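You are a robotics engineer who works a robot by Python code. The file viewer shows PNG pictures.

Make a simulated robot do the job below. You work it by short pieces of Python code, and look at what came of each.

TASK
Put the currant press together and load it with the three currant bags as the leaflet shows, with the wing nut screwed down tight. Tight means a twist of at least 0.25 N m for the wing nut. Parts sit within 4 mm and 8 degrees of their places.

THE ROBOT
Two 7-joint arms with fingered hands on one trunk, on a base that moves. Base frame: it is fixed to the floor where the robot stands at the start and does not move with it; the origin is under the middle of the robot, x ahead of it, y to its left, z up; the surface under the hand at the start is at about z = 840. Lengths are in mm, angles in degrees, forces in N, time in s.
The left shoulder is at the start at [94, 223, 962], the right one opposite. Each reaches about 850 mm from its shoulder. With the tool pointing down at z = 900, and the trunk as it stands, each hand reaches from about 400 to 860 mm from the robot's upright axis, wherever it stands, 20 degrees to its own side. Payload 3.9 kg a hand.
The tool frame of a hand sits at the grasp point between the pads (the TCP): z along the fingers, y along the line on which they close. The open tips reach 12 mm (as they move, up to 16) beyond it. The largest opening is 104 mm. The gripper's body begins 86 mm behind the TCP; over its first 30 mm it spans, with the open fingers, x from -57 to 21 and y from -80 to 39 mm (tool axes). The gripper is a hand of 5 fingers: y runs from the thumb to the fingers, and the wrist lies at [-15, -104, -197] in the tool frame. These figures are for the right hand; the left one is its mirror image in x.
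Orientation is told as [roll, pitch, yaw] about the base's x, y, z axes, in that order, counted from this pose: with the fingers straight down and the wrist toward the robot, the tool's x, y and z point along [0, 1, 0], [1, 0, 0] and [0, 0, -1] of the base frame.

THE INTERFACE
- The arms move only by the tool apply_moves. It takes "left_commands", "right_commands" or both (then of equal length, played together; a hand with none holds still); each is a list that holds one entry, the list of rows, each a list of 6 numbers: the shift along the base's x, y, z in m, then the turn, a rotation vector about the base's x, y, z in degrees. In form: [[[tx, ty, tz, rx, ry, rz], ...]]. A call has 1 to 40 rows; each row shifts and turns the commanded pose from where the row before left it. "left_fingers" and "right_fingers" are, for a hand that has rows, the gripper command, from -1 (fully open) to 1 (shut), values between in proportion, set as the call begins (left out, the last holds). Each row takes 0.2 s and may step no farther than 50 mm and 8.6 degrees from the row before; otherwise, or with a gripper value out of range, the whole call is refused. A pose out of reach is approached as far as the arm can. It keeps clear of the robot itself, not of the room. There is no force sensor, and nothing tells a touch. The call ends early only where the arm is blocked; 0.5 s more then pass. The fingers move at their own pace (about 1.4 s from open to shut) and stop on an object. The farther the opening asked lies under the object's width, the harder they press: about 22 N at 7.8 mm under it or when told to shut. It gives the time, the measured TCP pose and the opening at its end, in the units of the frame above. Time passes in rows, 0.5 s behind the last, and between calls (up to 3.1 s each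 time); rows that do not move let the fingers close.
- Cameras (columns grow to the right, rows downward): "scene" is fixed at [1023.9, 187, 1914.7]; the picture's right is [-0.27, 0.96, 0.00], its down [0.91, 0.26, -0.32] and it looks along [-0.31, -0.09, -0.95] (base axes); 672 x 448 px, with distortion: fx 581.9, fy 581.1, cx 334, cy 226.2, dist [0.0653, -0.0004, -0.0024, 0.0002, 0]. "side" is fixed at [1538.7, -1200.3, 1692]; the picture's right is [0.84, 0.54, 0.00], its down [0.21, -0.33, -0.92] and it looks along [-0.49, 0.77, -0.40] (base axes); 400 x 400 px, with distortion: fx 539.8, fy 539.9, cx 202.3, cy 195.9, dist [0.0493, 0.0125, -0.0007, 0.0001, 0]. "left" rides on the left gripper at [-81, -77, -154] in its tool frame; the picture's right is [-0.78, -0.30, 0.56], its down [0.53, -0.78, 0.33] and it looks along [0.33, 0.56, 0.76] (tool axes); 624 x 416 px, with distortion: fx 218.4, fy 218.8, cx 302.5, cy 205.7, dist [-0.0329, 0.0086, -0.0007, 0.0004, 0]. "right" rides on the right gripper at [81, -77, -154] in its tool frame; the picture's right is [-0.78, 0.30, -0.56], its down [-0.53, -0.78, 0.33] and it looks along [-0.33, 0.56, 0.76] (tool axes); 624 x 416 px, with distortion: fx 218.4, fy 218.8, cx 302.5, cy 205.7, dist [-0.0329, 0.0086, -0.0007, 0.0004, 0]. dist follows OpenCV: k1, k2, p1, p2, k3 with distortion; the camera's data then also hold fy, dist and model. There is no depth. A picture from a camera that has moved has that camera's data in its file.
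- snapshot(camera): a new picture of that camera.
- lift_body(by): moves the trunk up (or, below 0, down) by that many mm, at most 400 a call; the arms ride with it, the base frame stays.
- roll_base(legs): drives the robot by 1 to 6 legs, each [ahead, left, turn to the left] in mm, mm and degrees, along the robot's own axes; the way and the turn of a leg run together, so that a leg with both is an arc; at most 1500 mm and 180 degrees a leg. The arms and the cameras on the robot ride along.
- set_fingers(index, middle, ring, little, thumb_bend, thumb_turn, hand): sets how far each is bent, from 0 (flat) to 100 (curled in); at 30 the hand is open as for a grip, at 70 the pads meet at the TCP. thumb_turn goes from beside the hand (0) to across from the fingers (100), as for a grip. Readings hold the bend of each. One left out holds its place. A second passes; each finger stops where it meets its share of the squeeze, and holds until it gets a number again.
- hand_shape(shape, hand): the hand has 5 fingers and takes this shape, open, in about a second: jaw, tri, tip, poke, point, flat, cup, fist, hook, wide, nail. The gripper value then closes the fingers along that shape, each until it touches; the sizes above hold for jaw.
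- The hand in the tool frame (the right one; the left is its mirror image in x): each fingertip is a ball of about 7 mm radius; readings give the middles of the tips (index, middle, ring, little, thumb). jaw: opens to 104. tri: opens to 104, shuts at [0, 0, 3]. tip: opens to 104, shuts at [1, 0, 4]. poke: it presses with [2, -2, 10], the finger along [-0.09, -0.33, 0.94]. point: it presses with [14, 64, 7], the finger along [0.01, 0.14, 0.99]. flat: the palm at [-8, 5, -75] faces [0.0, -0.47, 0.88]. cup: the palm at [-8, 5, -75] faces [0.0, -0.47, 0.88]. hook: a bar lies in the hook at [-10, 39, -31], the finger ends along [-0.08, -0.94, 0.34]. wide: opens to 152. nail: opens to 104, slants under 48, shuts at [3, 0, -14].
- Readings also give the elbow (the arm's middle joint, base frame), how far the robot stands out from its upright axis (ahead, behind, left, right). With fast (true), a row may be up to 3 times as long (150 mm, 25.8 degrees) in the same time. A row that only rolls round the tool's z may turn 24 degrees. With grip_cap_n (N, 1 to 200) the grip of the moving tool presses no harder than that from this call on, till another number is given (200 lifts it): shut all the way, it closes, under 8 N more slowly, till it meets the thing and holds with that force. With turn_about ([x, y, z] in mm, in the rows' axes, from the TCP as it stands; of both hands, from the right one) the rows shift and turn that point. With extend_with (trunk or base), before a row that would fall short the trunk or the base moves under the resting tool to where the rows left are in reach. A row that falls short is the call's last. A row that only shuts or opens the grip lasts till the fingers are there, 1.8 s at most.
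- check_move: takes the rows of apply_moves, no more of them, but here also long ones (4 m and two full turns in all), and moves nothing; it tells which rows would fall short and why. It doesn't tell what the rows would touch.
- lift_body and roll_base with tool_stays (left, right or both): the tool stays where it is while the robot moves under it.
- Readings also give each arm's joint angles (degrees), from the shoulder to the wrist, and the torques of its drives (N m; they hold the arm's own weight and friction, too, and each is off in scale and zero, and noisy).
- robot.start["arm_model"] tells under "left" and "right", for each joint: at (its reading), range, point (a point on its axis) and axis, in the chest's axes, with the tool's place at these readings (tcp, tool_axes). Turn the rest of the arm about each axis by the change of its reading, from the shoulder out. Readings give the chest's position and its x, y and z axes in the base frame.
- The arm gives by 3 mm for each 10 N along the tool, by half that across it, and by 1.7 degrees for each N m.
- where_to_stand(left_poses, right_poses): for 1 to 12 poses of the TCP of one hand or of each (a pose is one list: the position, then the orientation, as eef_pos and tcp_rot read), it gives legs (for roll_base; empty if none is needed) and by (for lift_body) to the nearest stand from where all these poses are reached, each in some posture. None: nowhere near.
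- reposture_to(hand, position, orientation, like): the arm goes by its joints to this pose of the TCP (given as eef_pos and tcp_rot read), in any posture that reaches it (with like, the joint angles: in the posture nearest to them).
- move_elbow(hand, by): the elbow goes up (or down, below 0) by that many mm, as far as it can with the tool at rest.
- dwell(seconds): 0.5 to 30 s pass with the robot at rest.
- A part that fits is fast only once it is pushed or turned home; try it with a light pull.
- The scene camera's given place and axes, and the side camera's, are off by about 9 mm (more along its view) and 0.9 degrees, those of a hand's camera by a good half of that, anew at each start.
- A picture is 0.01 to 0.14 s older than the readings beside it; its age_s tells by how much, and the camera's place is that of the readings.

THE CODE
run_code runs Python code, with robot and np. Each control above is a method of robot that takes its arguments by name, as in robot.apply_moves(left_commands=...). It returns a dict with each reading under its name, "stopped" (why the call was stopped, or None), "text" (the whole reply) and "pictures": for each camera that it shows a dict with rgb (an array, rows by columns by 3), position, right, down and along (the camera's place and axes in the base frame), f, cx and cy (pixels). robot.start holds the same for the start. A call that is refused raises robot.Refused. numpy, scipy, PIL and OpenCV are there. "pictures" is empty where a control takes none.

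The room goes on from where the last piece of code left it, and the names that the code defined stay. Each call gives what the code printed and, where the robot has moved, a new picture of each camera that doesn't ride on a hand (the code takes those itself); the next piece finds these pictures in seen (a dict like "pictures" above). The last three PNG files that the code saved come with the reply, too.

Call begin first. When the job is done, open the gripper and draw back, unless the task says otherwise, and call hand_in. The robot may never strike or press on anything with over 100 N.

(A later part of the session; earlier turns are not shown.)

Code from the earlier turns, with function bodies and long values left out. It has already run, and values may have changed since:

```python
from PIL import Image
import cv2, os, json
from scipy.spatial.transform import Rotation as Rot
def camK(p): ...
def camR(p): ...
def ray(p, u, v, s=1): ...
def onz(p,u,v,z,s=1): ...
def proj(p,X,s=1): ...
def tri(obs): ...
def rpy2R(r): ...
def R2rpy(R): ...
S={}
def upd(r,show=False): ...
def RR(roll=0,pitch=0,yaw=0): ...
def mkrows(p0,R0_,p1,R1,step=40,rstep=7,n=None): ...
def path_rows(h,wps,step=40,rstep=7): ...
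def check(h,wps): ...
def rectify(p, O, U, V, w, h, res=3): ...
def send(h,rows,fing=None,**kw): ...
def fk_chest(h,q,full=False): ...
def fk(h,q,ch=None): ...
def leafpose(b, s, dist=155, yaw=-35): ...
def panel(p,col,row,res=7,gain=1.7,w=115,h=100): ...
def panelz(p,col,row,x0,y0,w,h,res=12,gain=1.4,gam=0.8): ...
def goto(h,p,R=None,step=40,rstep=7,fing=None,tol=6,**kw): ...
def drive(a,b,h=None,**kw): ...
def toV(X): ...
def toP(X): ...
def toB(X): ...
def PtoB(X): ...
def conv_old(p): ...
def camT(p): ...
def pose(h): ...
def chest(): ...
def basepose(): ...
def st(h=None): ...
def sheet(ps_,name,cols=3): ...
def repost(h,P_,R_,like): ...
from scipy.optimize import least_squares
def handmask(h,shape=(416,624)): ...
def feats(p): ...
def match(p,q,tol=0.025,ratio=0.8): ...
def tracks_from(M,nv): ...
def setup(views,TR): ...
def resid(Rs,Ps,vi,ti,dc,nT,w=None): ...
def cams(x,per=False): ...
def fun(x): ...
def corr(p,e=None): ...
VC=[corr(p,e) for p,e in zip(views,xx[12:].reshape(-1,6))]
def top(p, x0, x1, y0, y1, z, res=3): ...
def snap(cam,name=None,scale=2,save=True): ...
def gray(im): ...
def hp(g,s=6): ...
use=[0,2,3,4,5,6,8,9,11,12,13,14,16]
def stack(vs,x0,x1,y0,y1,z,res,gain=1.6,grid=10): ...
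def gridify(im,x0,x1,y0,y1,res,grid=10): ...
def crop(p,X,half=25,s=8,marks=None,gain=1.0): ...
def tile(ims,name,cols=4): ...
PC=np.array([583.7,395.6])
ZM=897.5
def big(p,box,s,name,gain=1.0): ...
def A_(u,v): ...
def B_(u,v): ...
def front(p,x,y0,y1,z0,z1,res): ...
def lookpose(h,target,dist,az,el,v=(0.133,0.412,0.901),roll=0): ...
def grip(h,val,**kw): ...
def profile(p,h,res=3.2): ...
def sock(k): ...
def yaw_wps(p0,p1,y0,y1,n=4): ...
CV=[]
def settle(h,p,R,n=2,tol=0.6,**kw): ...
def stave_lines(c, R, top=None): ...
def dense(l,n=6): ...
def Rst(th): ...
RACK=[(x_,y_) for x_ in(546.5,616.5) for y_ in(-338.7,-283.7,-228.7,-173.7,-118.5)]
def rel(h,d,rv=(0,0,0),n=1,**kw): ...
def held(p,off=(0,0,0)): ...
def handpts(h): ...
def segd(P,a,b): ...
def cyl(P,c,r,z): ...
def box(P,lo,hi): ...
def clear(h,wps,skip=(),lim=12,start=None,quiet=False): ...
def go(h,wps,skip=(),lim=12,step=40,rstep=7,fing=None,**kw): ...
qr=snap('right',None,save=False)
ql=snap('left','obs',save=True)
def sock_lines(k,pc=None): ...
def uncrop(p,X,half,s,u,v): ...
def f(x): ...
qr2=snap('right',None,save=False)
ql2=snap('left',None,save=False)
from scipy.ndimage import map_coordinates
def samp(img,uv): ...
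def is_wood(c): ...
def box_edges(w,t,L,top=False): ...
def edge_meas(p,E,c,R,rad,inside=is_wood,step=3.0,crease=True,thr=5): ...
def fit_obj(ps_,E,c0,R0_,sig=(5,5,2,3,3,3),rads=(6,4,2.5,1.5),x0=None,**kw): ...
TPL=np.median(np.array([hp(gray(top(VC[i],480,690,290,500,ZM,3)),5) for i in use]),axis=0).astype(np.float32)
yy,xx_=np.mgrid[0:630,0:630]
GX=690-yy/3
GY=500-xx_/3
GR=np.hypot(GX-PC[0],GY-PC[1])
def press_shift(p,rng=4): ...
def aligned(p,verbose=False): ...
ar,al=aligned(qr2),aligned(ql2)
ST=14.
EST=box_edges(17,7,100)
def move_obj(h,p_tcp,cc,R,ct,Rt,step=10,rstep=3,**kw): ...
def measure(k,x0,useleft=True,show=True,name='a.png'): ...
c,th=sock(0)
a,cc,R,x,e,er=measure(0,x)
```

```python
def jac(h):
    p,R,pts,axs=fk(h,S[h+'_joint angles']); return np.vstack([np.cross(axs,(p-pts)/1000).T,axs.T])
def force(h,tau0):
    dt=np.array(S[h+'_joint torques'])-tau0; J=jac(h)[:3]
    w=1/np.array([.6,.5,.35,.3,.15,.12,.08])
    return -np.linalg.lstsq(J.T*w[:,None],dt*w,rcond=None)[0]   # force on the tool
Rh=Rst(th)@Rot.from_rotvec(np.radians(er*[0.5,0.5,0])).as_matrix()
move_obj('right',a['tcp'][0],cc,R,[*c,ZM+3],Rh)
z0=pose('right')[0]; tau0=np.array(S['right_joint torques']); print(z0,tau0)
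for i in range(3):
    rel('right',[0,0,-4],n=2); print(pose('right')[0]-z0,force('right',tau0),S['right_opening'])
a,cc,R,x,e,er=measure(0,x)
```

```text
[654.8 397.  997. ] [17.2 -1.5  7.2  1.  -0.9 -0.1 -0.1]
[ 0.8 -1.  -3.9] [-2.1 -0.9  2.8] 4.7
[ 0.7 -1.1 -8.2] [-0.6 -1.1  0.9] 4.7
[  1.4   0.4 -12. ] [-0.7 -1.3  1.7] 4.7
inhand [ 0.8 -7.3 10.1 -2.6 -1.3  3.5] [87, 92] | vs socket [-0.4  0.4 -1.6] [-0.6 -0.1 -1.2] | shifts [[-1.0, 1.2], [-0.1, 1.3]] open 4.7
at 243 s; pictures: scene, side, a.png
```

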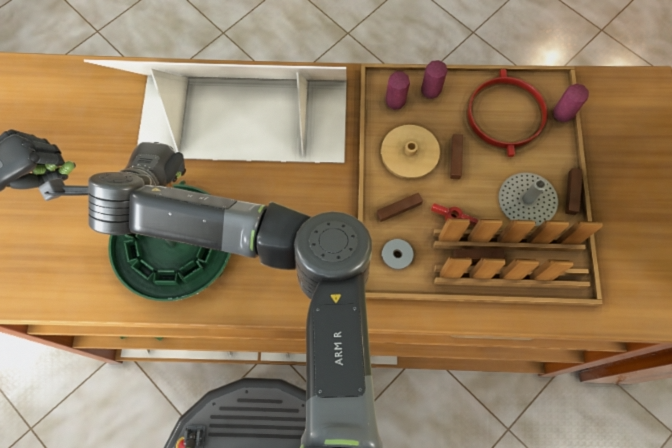

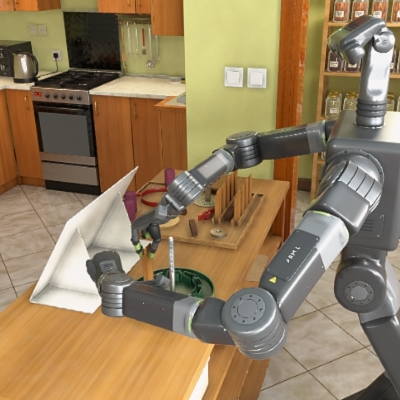

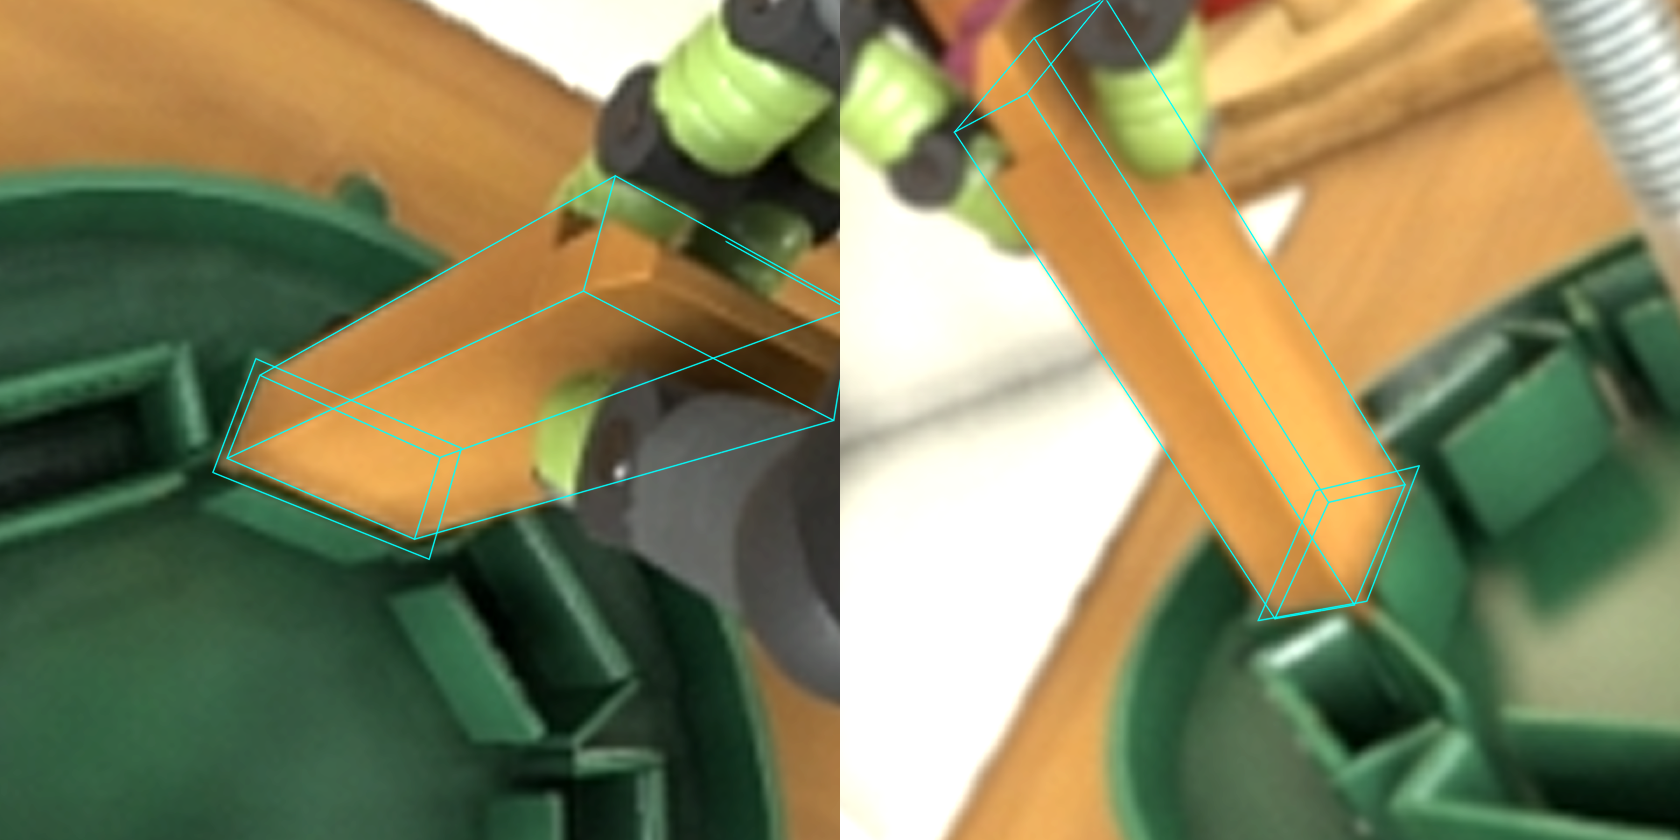

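```python
for i in range(8):
    rel('right',[0,0,-2.5],n=1); F=force('right',tau0); print(pose('right')[0]-z0,F,S['right_opening'])
    if F[2]>9: break
print(pose('right')[0])
q1=snap('right',None,save=False); l1_=snap('left',None,save=False)
tile([crop(q,[*c,935],half=60,s=7,gain=1.3) for q in(q1,l1_)],'a.png',2)
```

```text
[  0.9   0.8 -14.8] [-0.5 -1.2  0.7] 4.7
[  1.3   0.5 -17.4] [ 0.  -0.8  1.4] 4.7
[  2.7  -0.7 -20.6] [-0.5 -0.7  1.5] 4.7
[  1.7   0.4 -22.3] [-1.2 -1.4  1.6] 4.7
[  1.8   0.2 -23. ] [-1.7 -1.7  5.5] 4.9
[  1.9   0.  -23.4] [-1.7 -2.4  9.2] 4.9
[656.6 397.1 973.6]
at 246 s; pictures: scene, side, a.png
```

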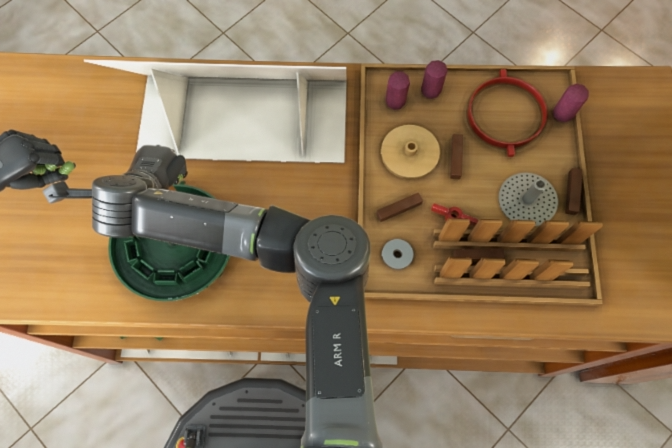

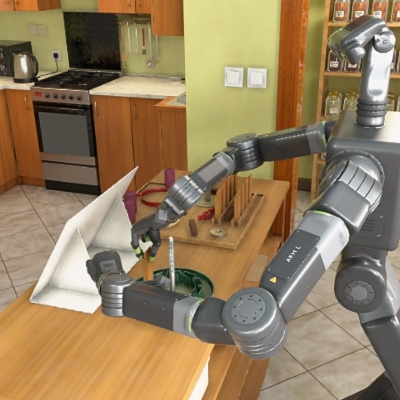

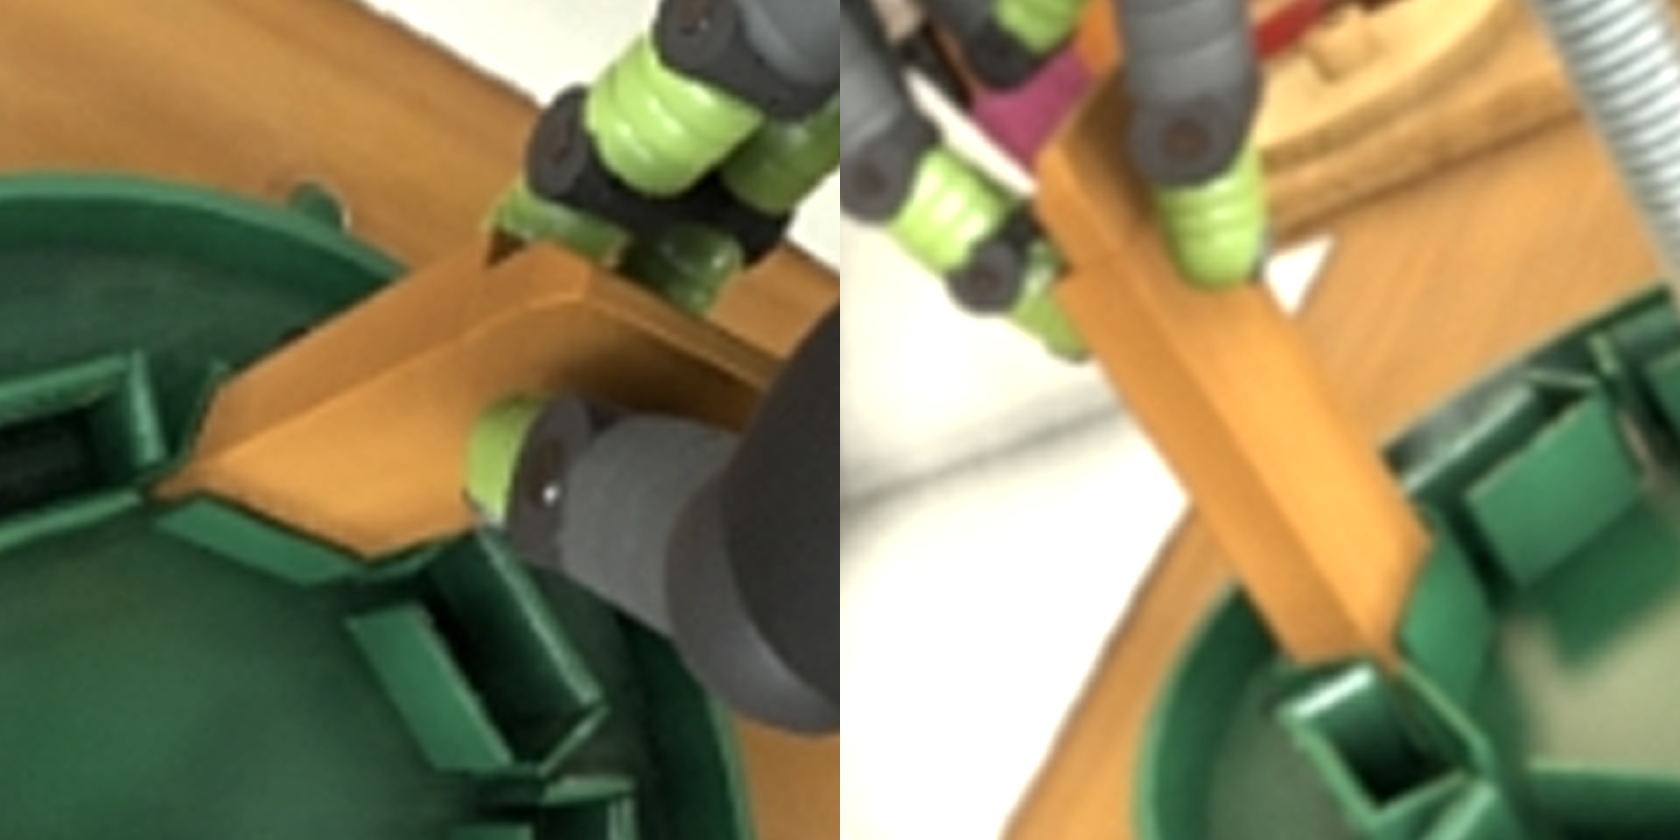

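```python
def release(th,g=0.3,back=3.5):
    rel('right',[0,0,2.0]); grip('right',g)
    rel('right',[-back*np.cos(np.radians(th)),-back*np.sin(np.radians(th)),0])
    rel('right',[0,0,50],n=4)
release(th); st('right')
def fit_placed(k,vs,show=None):
    c,th=sock(k); E=[(np.array(a)+[0,0,22],b,n1,n2) for a,b,n1,n2 in box_edges(17,7,100) if a[2]!=b[2]]
    cc,R,x,n=fit_obj(vs,E,np.array([*c,877.5]),Rst(th),sig=(.5,.5,.1,3,3,2),rads=(3,2,1.5))
    print('placed',k,x,n); return cc,R
vs=[aligned(snap('right',None,save=False)),aligned(snap('left',None,save=False))]
cc,R=fit_placed(0,vs)
tile([crop(q,[*c,950],half=70,s=6,gain=1.3,marks=stave_lines([*c,877.5],Rst(th))) for q in vs],'a.png',2)
```

```text
right pos [ 653.4  396.7 1022.7] rot [ 1.4 -2.  -3.4] open 33.3 q [79.6, 1.1, -87.1, 82.2, 40.5, -86.2, 85.7] elb [ 471.    85.5 1212.5]
base [141.2 293.6   0.3] trunk [-387.0, 4.0] t 250.5
placed 0 [-0.3  0.6 -0.  -0.4  0.7 -0.8] [72, 72]
at 251 s; pictures: scene, side, a.png
```

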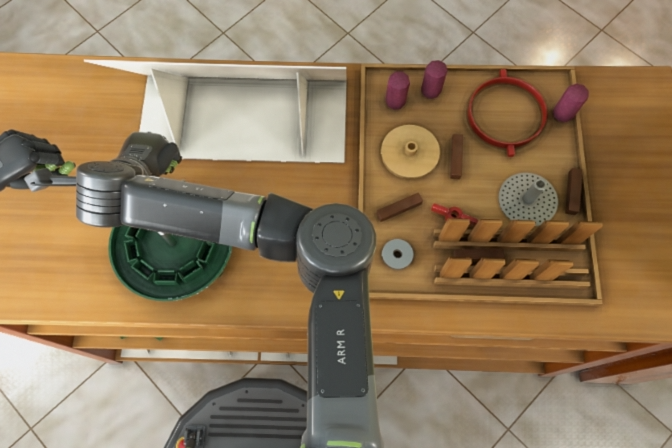

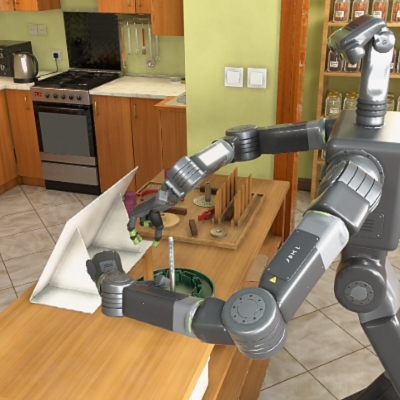

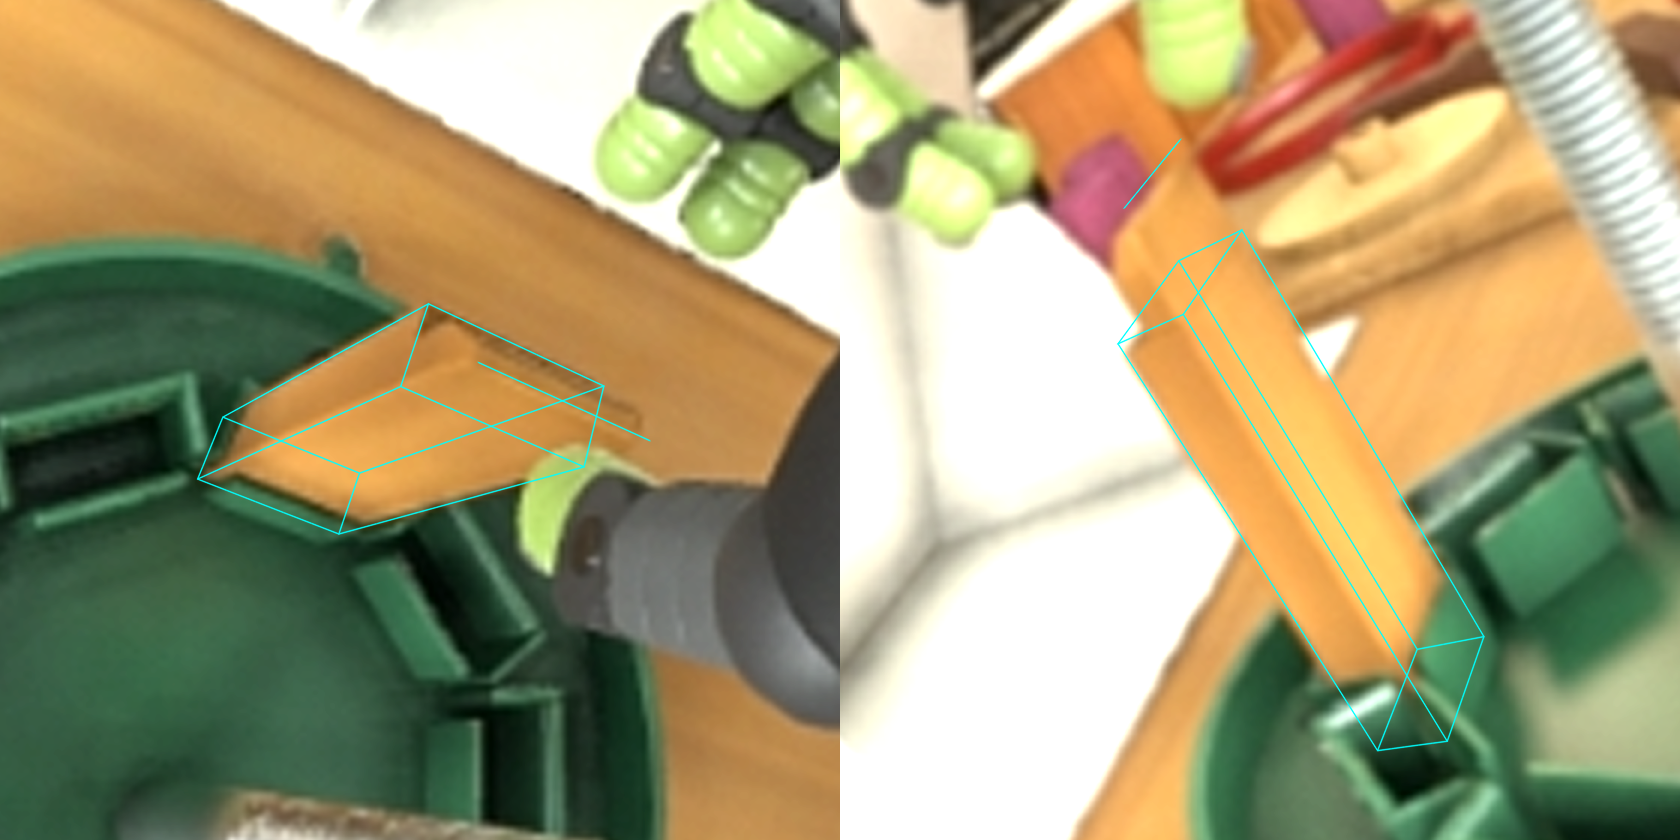

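```python
SL=125.5
def yaw_now(h):
    return R2rpy(pose(h)[1])[2]
CUR={'th':th}
def pick_stave(i,cap=12):
    x_,y_=RACK[i]; p=pose('right')[0]; y0=CUR['th']
    wps=[([p[0],p[1],1130],RR(0,0,y0))]+yaw_wps([p[0],p[1],1130],[x_,y_,1060],y0,0,n=max(1,int(np.ceil(abs(y0)/60))))
    go('right',wps,fing=0.45,skip=('spindle',))
    CUR['th']=0
    goto('right',[x_-0.5,y_,1000],RR(),step=30)
    goto('right',[x_-0.5,y_,945],RR(),step=15)
    grip('right',1.0,grip_cap_n=cap); print('grip',S['right_opening'],S['right_fingertips'][0],S['right_fingertips'][1],S['right_fingertips'][4],pose('right')[0])
    assert 2<S['right_opening']<16
    send('right',[[0,0,0.008,0,0,0]]*4+[[0,0,0.03,0,0,0]]*4)
def hover(k,x0=(0,-3,1,0,0,0),useleft=True):
    c,th=sock(k); p=pose('right')[0]
    wps=yaw_wps(p,[*c,1160],0,th,n=max(1,int(np.ceil(abs(th)/60))))
    wps=[([p[0],p[1],1130],RR())]+[([w[0][0],w[0][1],1160],w[1]) for w in wps]
    go('right',wps); CUR['th']=th
    o=3*np.array([np.cos(np.radians(th)),np.sin(np.radians(th))])
    goto('right',[*(c+o),1010],RR(0,0,th),step=25); rel('right',[0,0,0])
    print('q',S['right_joint angles'],toP(S['right_elbow']))
    return measure(k,np.array(x0,float),useleft)
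pick_stave(1)
a,cc,R,x,e,er=hover(-1)
```

```text
grip 8.1 [9.7, 11.4, 4.4] [-8.5, 11.1, 4.3] [0.6, -12.8, 3.4] [ 546.7 -284.4  946.3]
q [86.5, -3.1, -96.6, 76.3, 54.6, -98.6, 114.3] [ 476.2  109.1 1247.8]
inhand [-1.9 -2.3  1.  -1.3  1.2 -2.2] [88, 87] | vs socket [-4.5 -0.4 16.1] [-1.5  1.2 -2.1] | shifts [[-0.1, -0.6], [-0.0, 1.3]] open 7.3
at 270 s; pictures: scene, side, a.png
```

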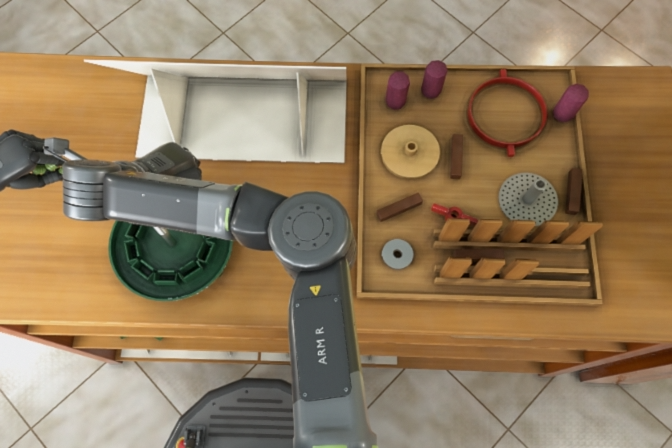

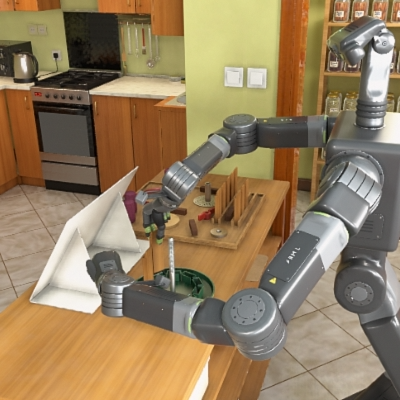

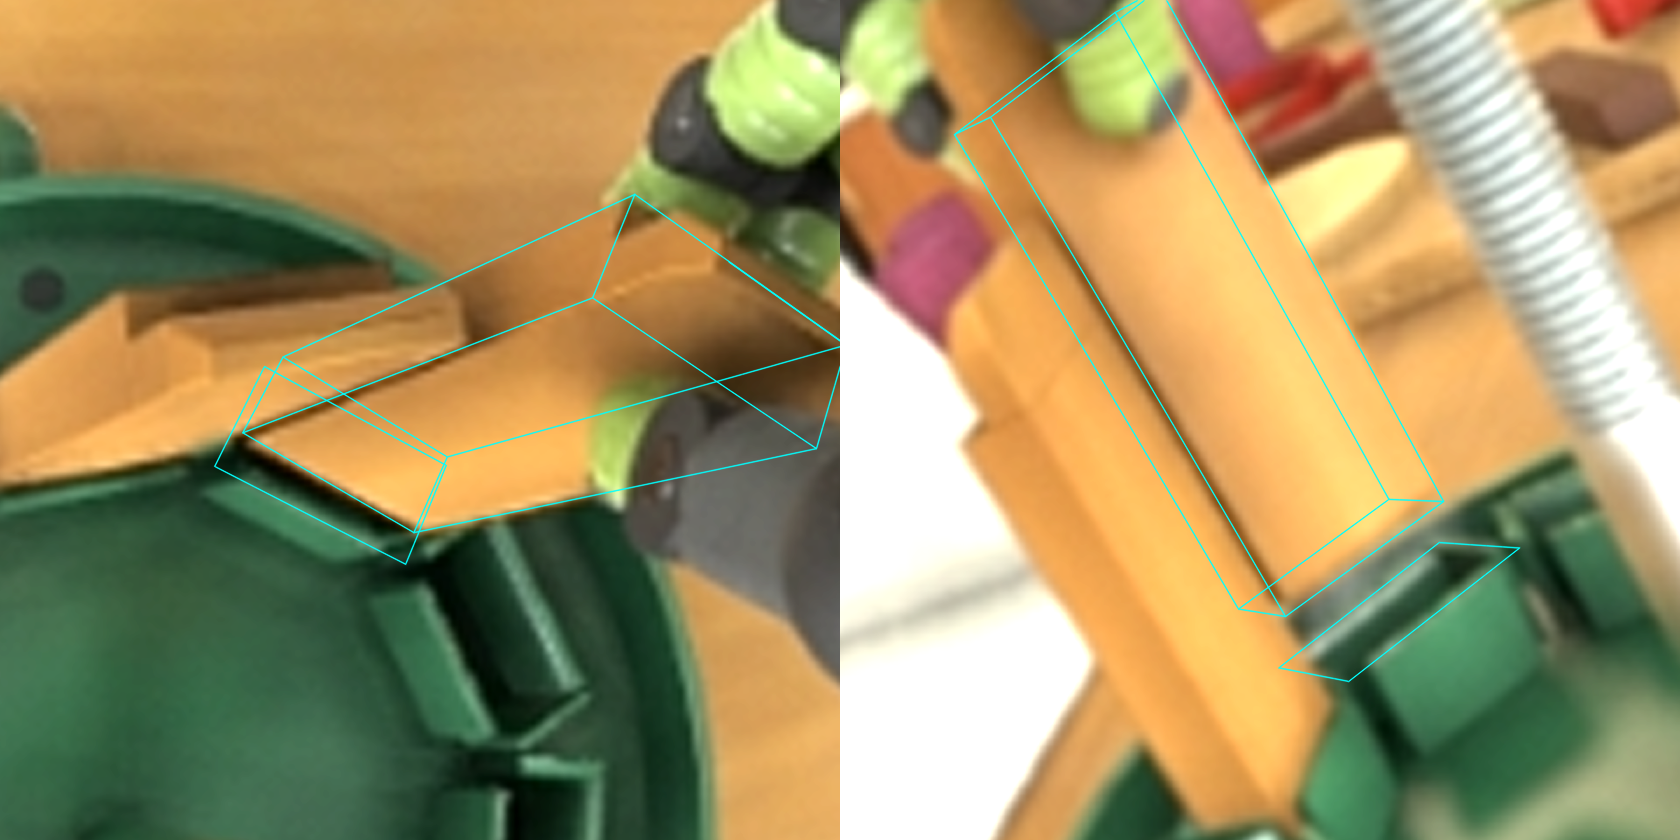

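```python
def centre(k,a,cc,R,er,dz=5,f=0.7):
    c,th=sock(k); Rh=Rst(th)@Rot.from_rotvec(np.radians(er*[1-f,1-f,1-f])).as_matrix()
    move_obj('right',a['tcp'][0],cc,R,[*c,ZM+dz],Rh); rel('right',[0,0,0])
centre(-1,a,cc,R,er)
a,cc,R,x,e,er=measure(-1,x)
```

```text
inhand [-1.5 -5.   2.4 -2.   0.9  0.2] [82, 103] | vs socket [1.8 0.6 6.6] [-0.8  0.   1.5] | shifts [[-1.3, 1.3], [-0.0, 1.3]] open 7.4
at 271 s; pictures: scene, side, a.png
```

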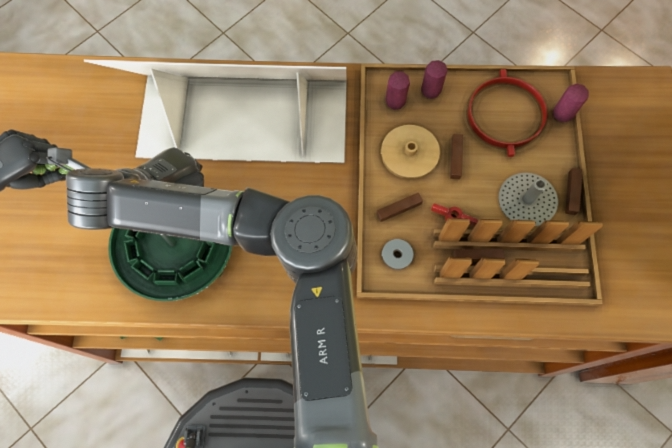

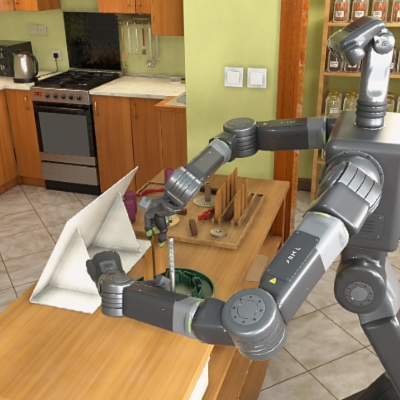

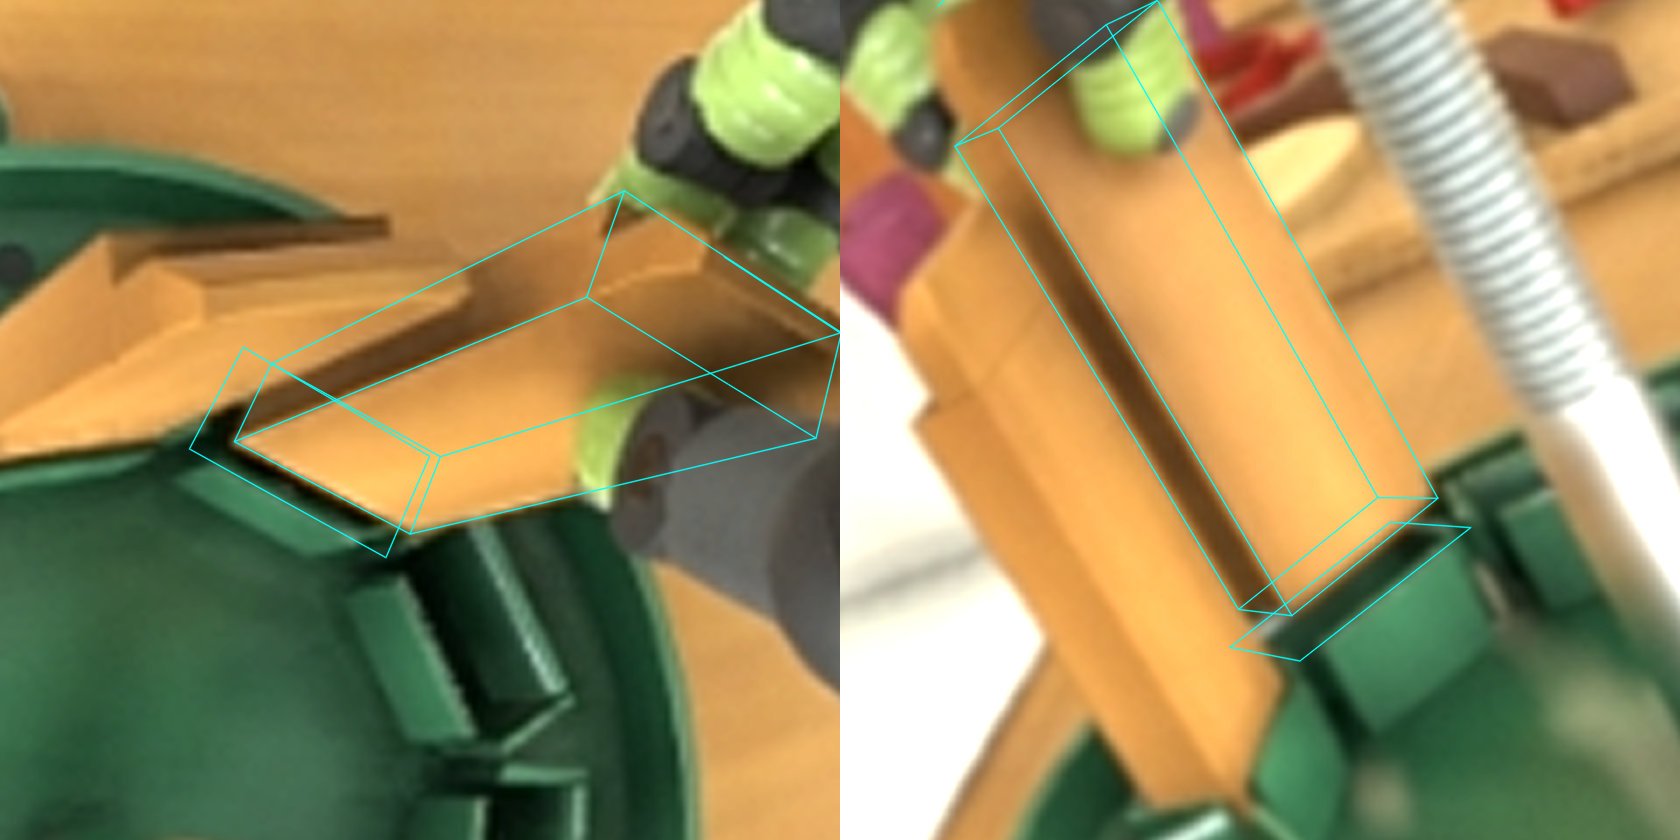

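```python
def insert(k,a,cc,R,er):
    c,th=sock(k)
    centre(k,a,cc,R,er,dz=3,f=0.5)
    rel('right',[0,0,-1]); z0=pose('right')[0][2]+1; tau0=np.array(S['right_joint torques']); d=1; log=[]
    for s in(3,3,4,5,4,3,2.5,2,2,2):
        rel('right',[0,0,-s],n=2 if s>3 else 1); d+=s; F=force('right',tau0); dz=z0-pose('right')[0][2]; log.append((d,round(dz,1),round(F[2],1)))
        if F[2]>8: break
    print('insert',k,[tuple(float(v) for v in l) for l in log])
    return dz>19.5 and F[2]>8
def finish(k):
    c,th=sock(k); release(th)
    vs=[aligned(snap('right',None,save=False))]
    Image.fromarray(crop(vs[0],[*c,950],half=70,s=5,gain=1.3,marks=stave_lines([*c,877.5],Rst(th)))).save('placed.png')
def hover(k,x0=(0,-4,2,-1.5,0,0),useleft=True):
    c,th=sock(k); p=pose('right')[0]
    wps=yaw_wps(p,[*c,1160],0,th,n=max(1,int(np.ceil(abs(th)/60))))
    wps=[([p[0],p[1],1130],RR())]+[([w[0][0],w[0][1],1160],w[1]) for w in wps]
    go('right',wps); CUR['th']=th
    o=16*np.array([np.cos(np.radians(th)),np.sin(np.radians(th))])
    goto('right',[*(c+o),1110],RR(0,0,th),step=25)
    goto('right',[*(c+o),1010],RR(0,0,th),step=20); rel('right',[0,0,0])
    print('q',S['right_joint angles'],toP(S['right_elbow']))
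    return measure(k,np.array(x0,float),useleft)
ok=insert(-1,a,cc,R,er)
if ok:
    finish(-1); pick_stave(2); a,cc,R,x,e,er=hover(-2)
```

```text
insert -1 [(4.0, 5.8, -0.8), (7.0, 8.9, 0.9), (11.0, 13.0, -1.6), (16.0, 16.7, 1.0), (20.0, 19.7, 0.2), (23.0, 25.2, 0.1), (25.5, 25.1, 0.3), (27.5, 25.5, 4.0), (29.5, 25.7, 8.1)]
grip 9.9 [7.7, 11.1, 3.7] [-8.5, 11.3, 3.1] [-0.3, -13.0, 3.3] [ 546.3 -228.2  943. ]
q [90.2, -5.5, -101.2, 71.4, 73.5, -110.7, 146.0] [ 470.   122.2 1260.4]
inhand [ 0.3 -4.7  4.7 -0.6  0.4  0.2] [88, 69] | vs socket [-1.  12.  18.9] [-0.5  0.4  0. ] | shifts [[-0.4, 1.0], [-0.1, 1.4]] open 9.8
at 302 s; pictures: scene, side, placed.png, a.png
```

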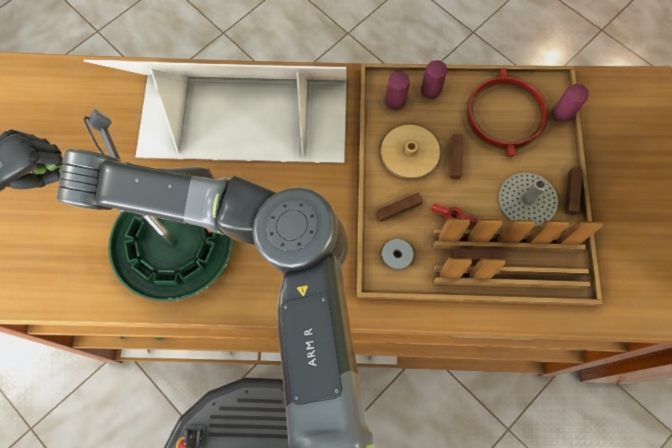

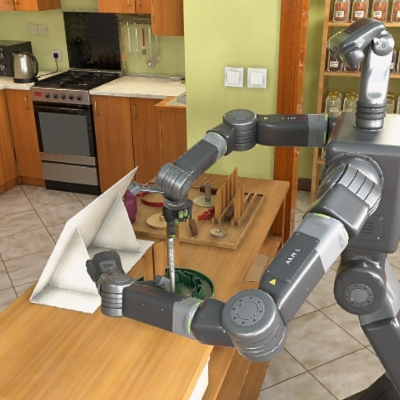

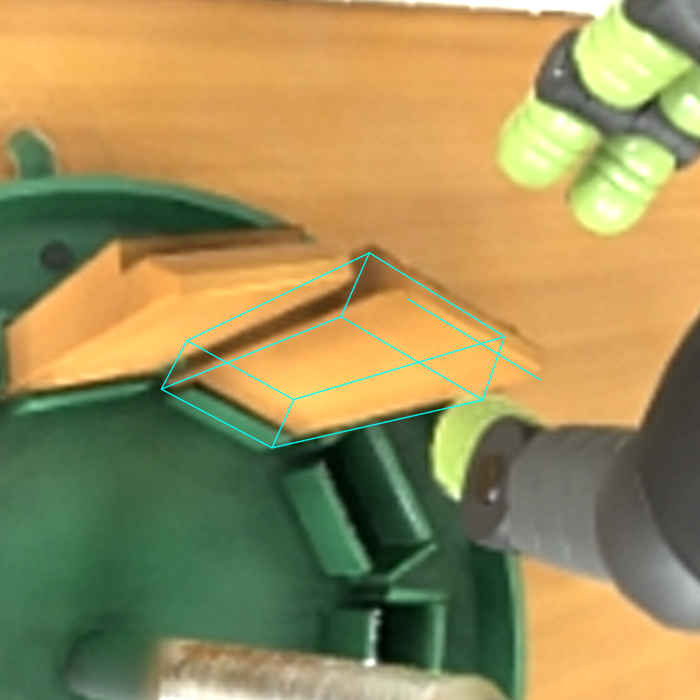

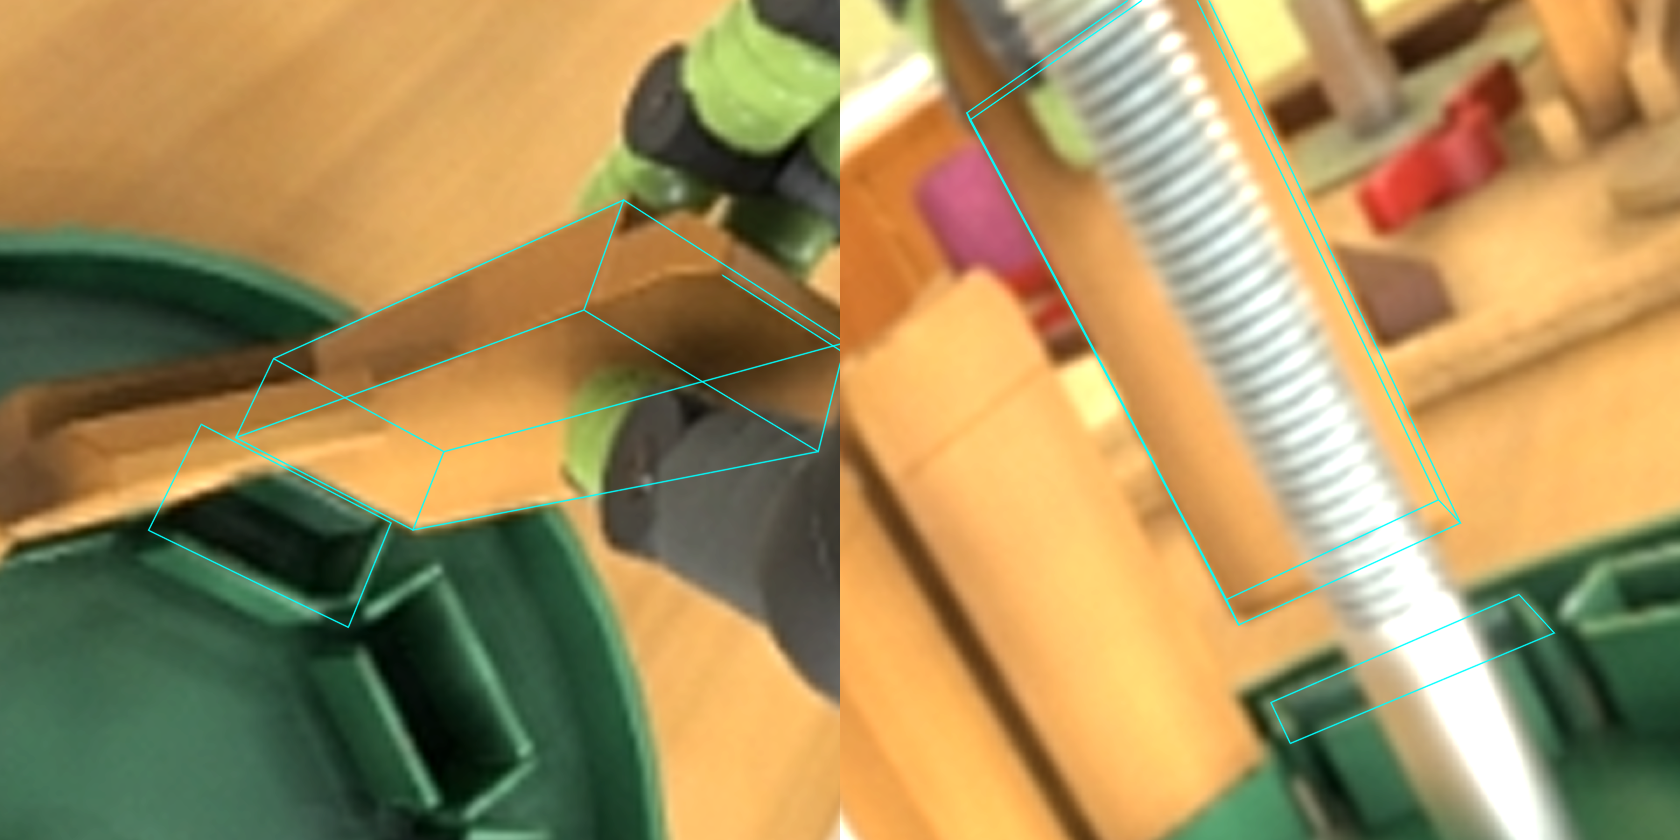

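```python
def place(k,a,cc,R,x,er,useleft=True):
    centre(k,a,cc,R,er,dz=6)
    a,cc,R,x2,e,er=measure(k,x,useleft,name='b.png')
    if np.hypot(*e[:2])>3.2 or np.abs(x2-x)[:3].max()>2.5 or np.abs(er).max()>4: print('CHECK'); return False,(a,cc,R,x2,e,er)
    ok=insert(k,a,cc,R,er)
    if ok: finish(k)
    return ok,(a,cc,R,x2,e,er)
ok,M_=place(-2,a,cc,R,x,er)
if ok:
    pick_stave(3); a,cc,R,x,e,er=hover(-3)
```

```text
inhand [ 0.4 -3.2  2.3 -0.1  0.7 -8.9] [85, 72] | vs socket [0.  1.8 4.5] [ 0.   0.3 -9.1] | shifts [[-0.8, 1.4], [0.0, 1.3]] open 9.8
CHECK
at 303 s; pictures: scene, side, b.png
```

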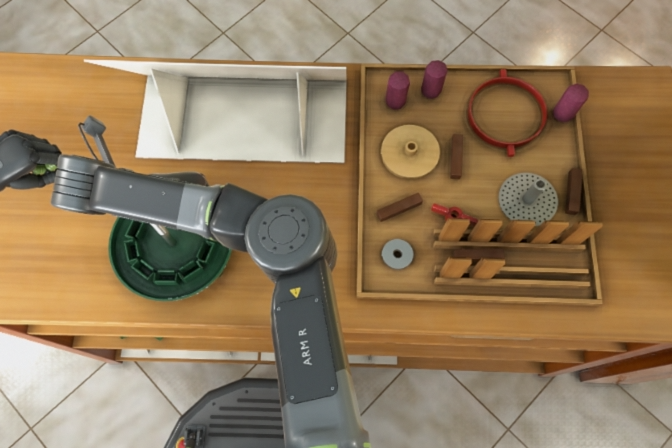

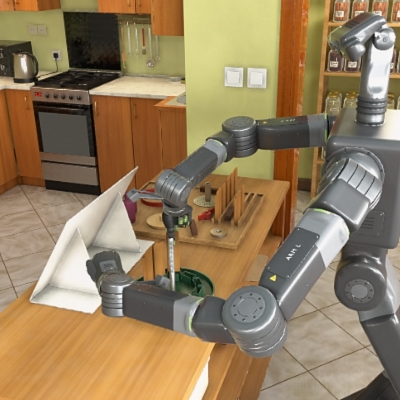

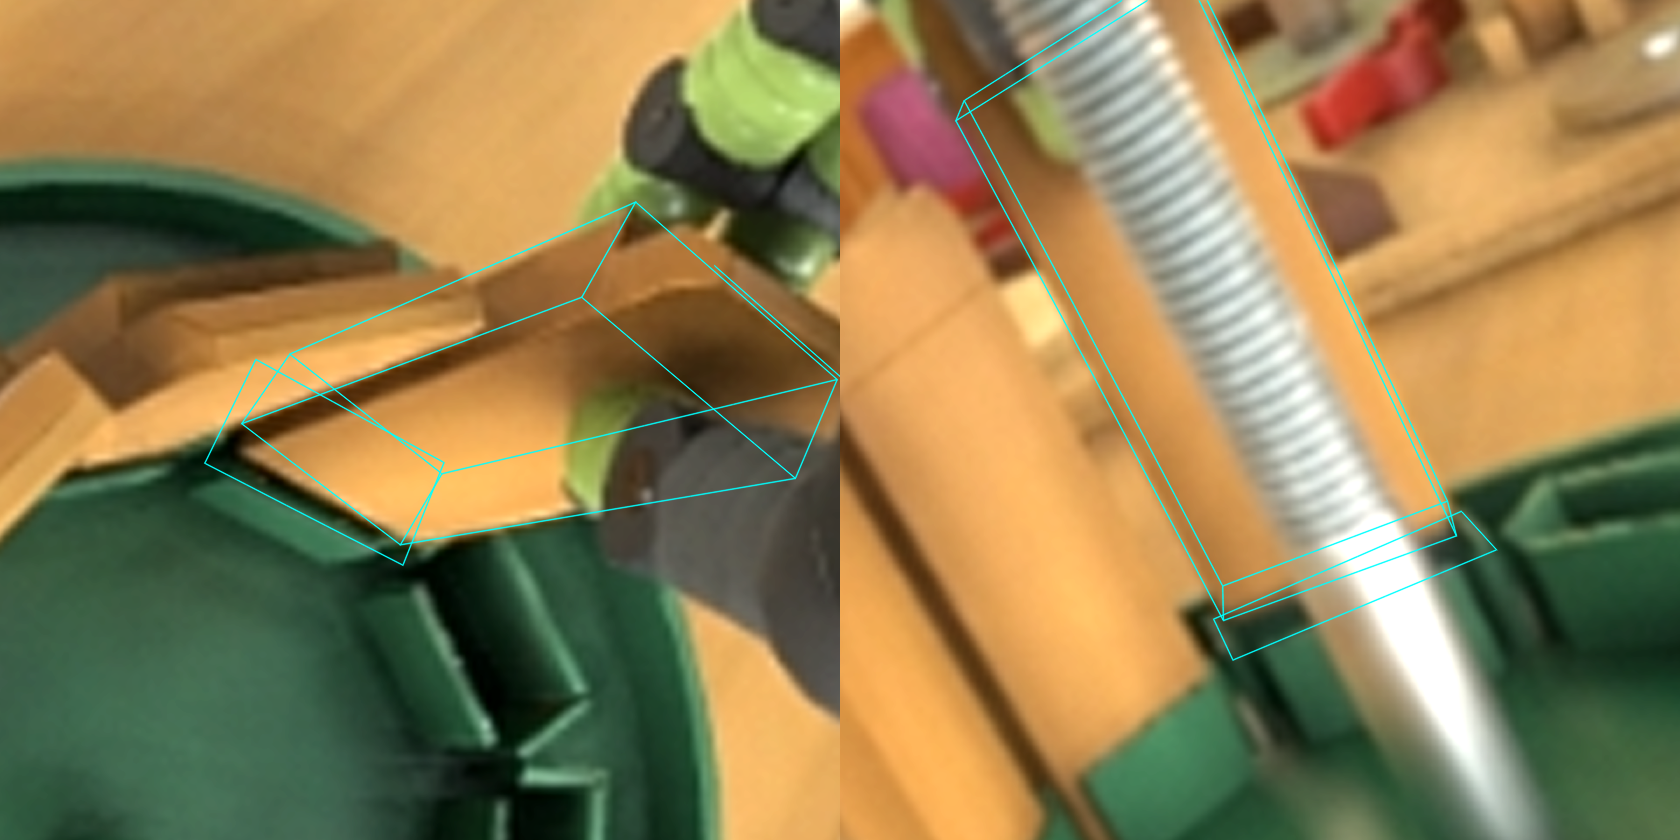

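```python
PLACED=[0,-1]
def occluded(cam,Pw,margin=1.5):
    occ=np.zeros(len(Pw),bool)
    for k in PLACED:
        c,th=sock(k); R=Rst(th); o=(cam-np.array([*c,877.5]))@R; d=(Pw-cam)@R
        lo=np.array([-17,-7,0])-margin; hi=np.array([17,7,125])+margin
        t1=(lo-o)/d; t2=(hi-o)/d; tn=np.minimum(t1,t2).max(1); tf=np.maximum(t1,t2).min(1)
        occ|=(tn<tf)&(tn<1)&(tf>0)
    d=Pw-cam; t=np.clip(((PC-cam[:2])@d[:,:2].T)/(d[:,:2]**2).sum(1),0,1); Q=cam+t[:,None]*d
    occ|=(np.hypot(*(Q[:,:2]-PC).T)<8.5)&(Q[:,2]<1043)&(t<1)
    return occ
_em0=edge_meas
def edge_meas(p,E,c,R,rad,**kw):
    m=_em0(p,E,c,R,rad,**kw)
    if not m: return m
    o=occluded(p['position'],np.array([c+R@z[0] for z in m]))
    return [z for z,oo in zip(m,o) if not oo]
def measure(k,x0,useleft=True,show=True,name='a.png',rads=(5,3,2,1.5)):
    a=aligned(snap('right',None,save=False)); vs=[a]
    if useleft: vs.append(aligned(snap('left',None,save=False)))
    c0,R0_=held(a,off=(0,0,-2))
    cc,R,x,n=fit_obj(vs,EST,c0,R0_,x0=x0,sig=(8,8,1.5,3,3,3),rads=rads)
    c,th=sock(k); Rt=Rst(th); e=Rt.T@(cc-[*c,ZM]); er=Rot.from_matrix(Rt.T@R).as_rotvec(degrees=True)
    print('inhand',x,n,'| vs socket',e,er,'| shifts',[np.round(v.get('shift',[9,9]),1).tolist() for v in vs],'open',S['right_opening'])
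    if show: tile([crop(q,cc+[0,0,30],half=60,s=6,gain=1.3,marks=stave_lines(cc,R)+sock_lines(k)) for q in vs],name,len(vs))
    return a,cc,R,x,e,er
a,cc,R,x,e,er=measure(-2,x-[0,0,2,0,0,0],rads=(2,1.5,1.2))
```

```text
inhand [ 0.1 -5.6  3.4 -1.1  0.6 -0. ] [65, 70] | vs socket [-0.4 -0.6  7.6] [-1.   0.2 -0.2] | shifts [[-0.8, 1.4], [0.0, 1.3]] open 9.8
at 303 s; pictures: a.png
```

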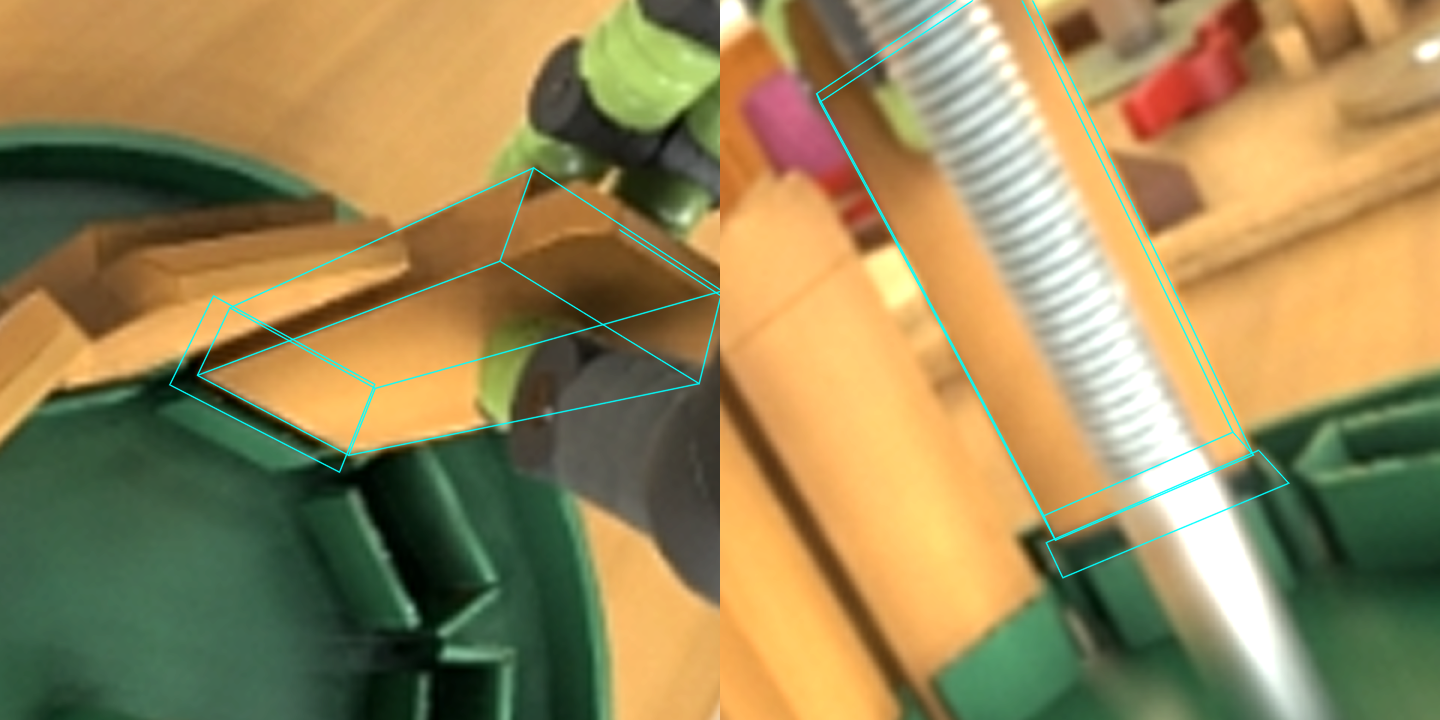

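```python
def finish(k):
    c,th=sock(k); release(th); PLACED.append(k)
    vs=[aligned(snap('right',None,save=False))]
    Image.fromarray(crop(vs[0],[*c,950],half=70,s=4,gain=1.3,marks=stave_lines([*c,877.5],Rst(th)))).save('placed.png')
def place(k,a,cc,R,x,er,useleft=True):
    centre(k,a,cc,R,er,dz=6)
    a,cc,R,x2,e,er=measure(k,x,useleft,name='b.png',rads=(2.5,1.5,1.2))
    if np.hypot(*e[:2])>3.2 or np.abs(x2-x)[:3].max()>2.5 or np.abs(er).max()>4: print('CHECK'); return False,(a,cc,R,x2,e,er)
    ok=insert(k,a,cc,R,er)
    if ok: finish(k)
    return ok,(a,cc,R,x2,e,er)
_hover0=hover
def hover(k,x0=(0,-4.5,0.5,-1,0,0),useleft=True): return _hover0(k,x0,useleft)
ok=insert(-2,a,cc,R,er)
if ok:
    finish(-2); pick_stave(3); a,cc,R,x,e,er=hover(-3)
```

```text
insert -2 [(4.0, 3.6, -1.0), (7.0, 6.9, -1.7), (11.0, 9.3, -0.4), (16.0, 14.4, -0.4), (20.0, 19.5, -0.9), (23.0, 23.1, -0.9), (25.5, 23.6, 3.5), (27.5, 23.5, 6.1), (29.5, 25.6, 10.6)]
grip 10.1 [8.8, 11.5, 4.1] [-9.7, 11.3, 4.3] [0.4, -12.6, 2.8] [ 544.4 -174.1  942.2]
q [108.2, -17.5, -132.3, 66.1, 126.2, -94.7, 172.7] [ 445.6  185.4 1357.3]
inhand [-1.1 -2.6  4.   0.5  1.  -3.2] [56, 109] | vs socket [ 0.9 14.8 19.8] [ 0.5  0.8 -3.3] | shifts [[0.5, 2.0], [-0.0, 1.4]] open 9.6
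at 333 s; pictures: scene, side, placed.png, a.png
```

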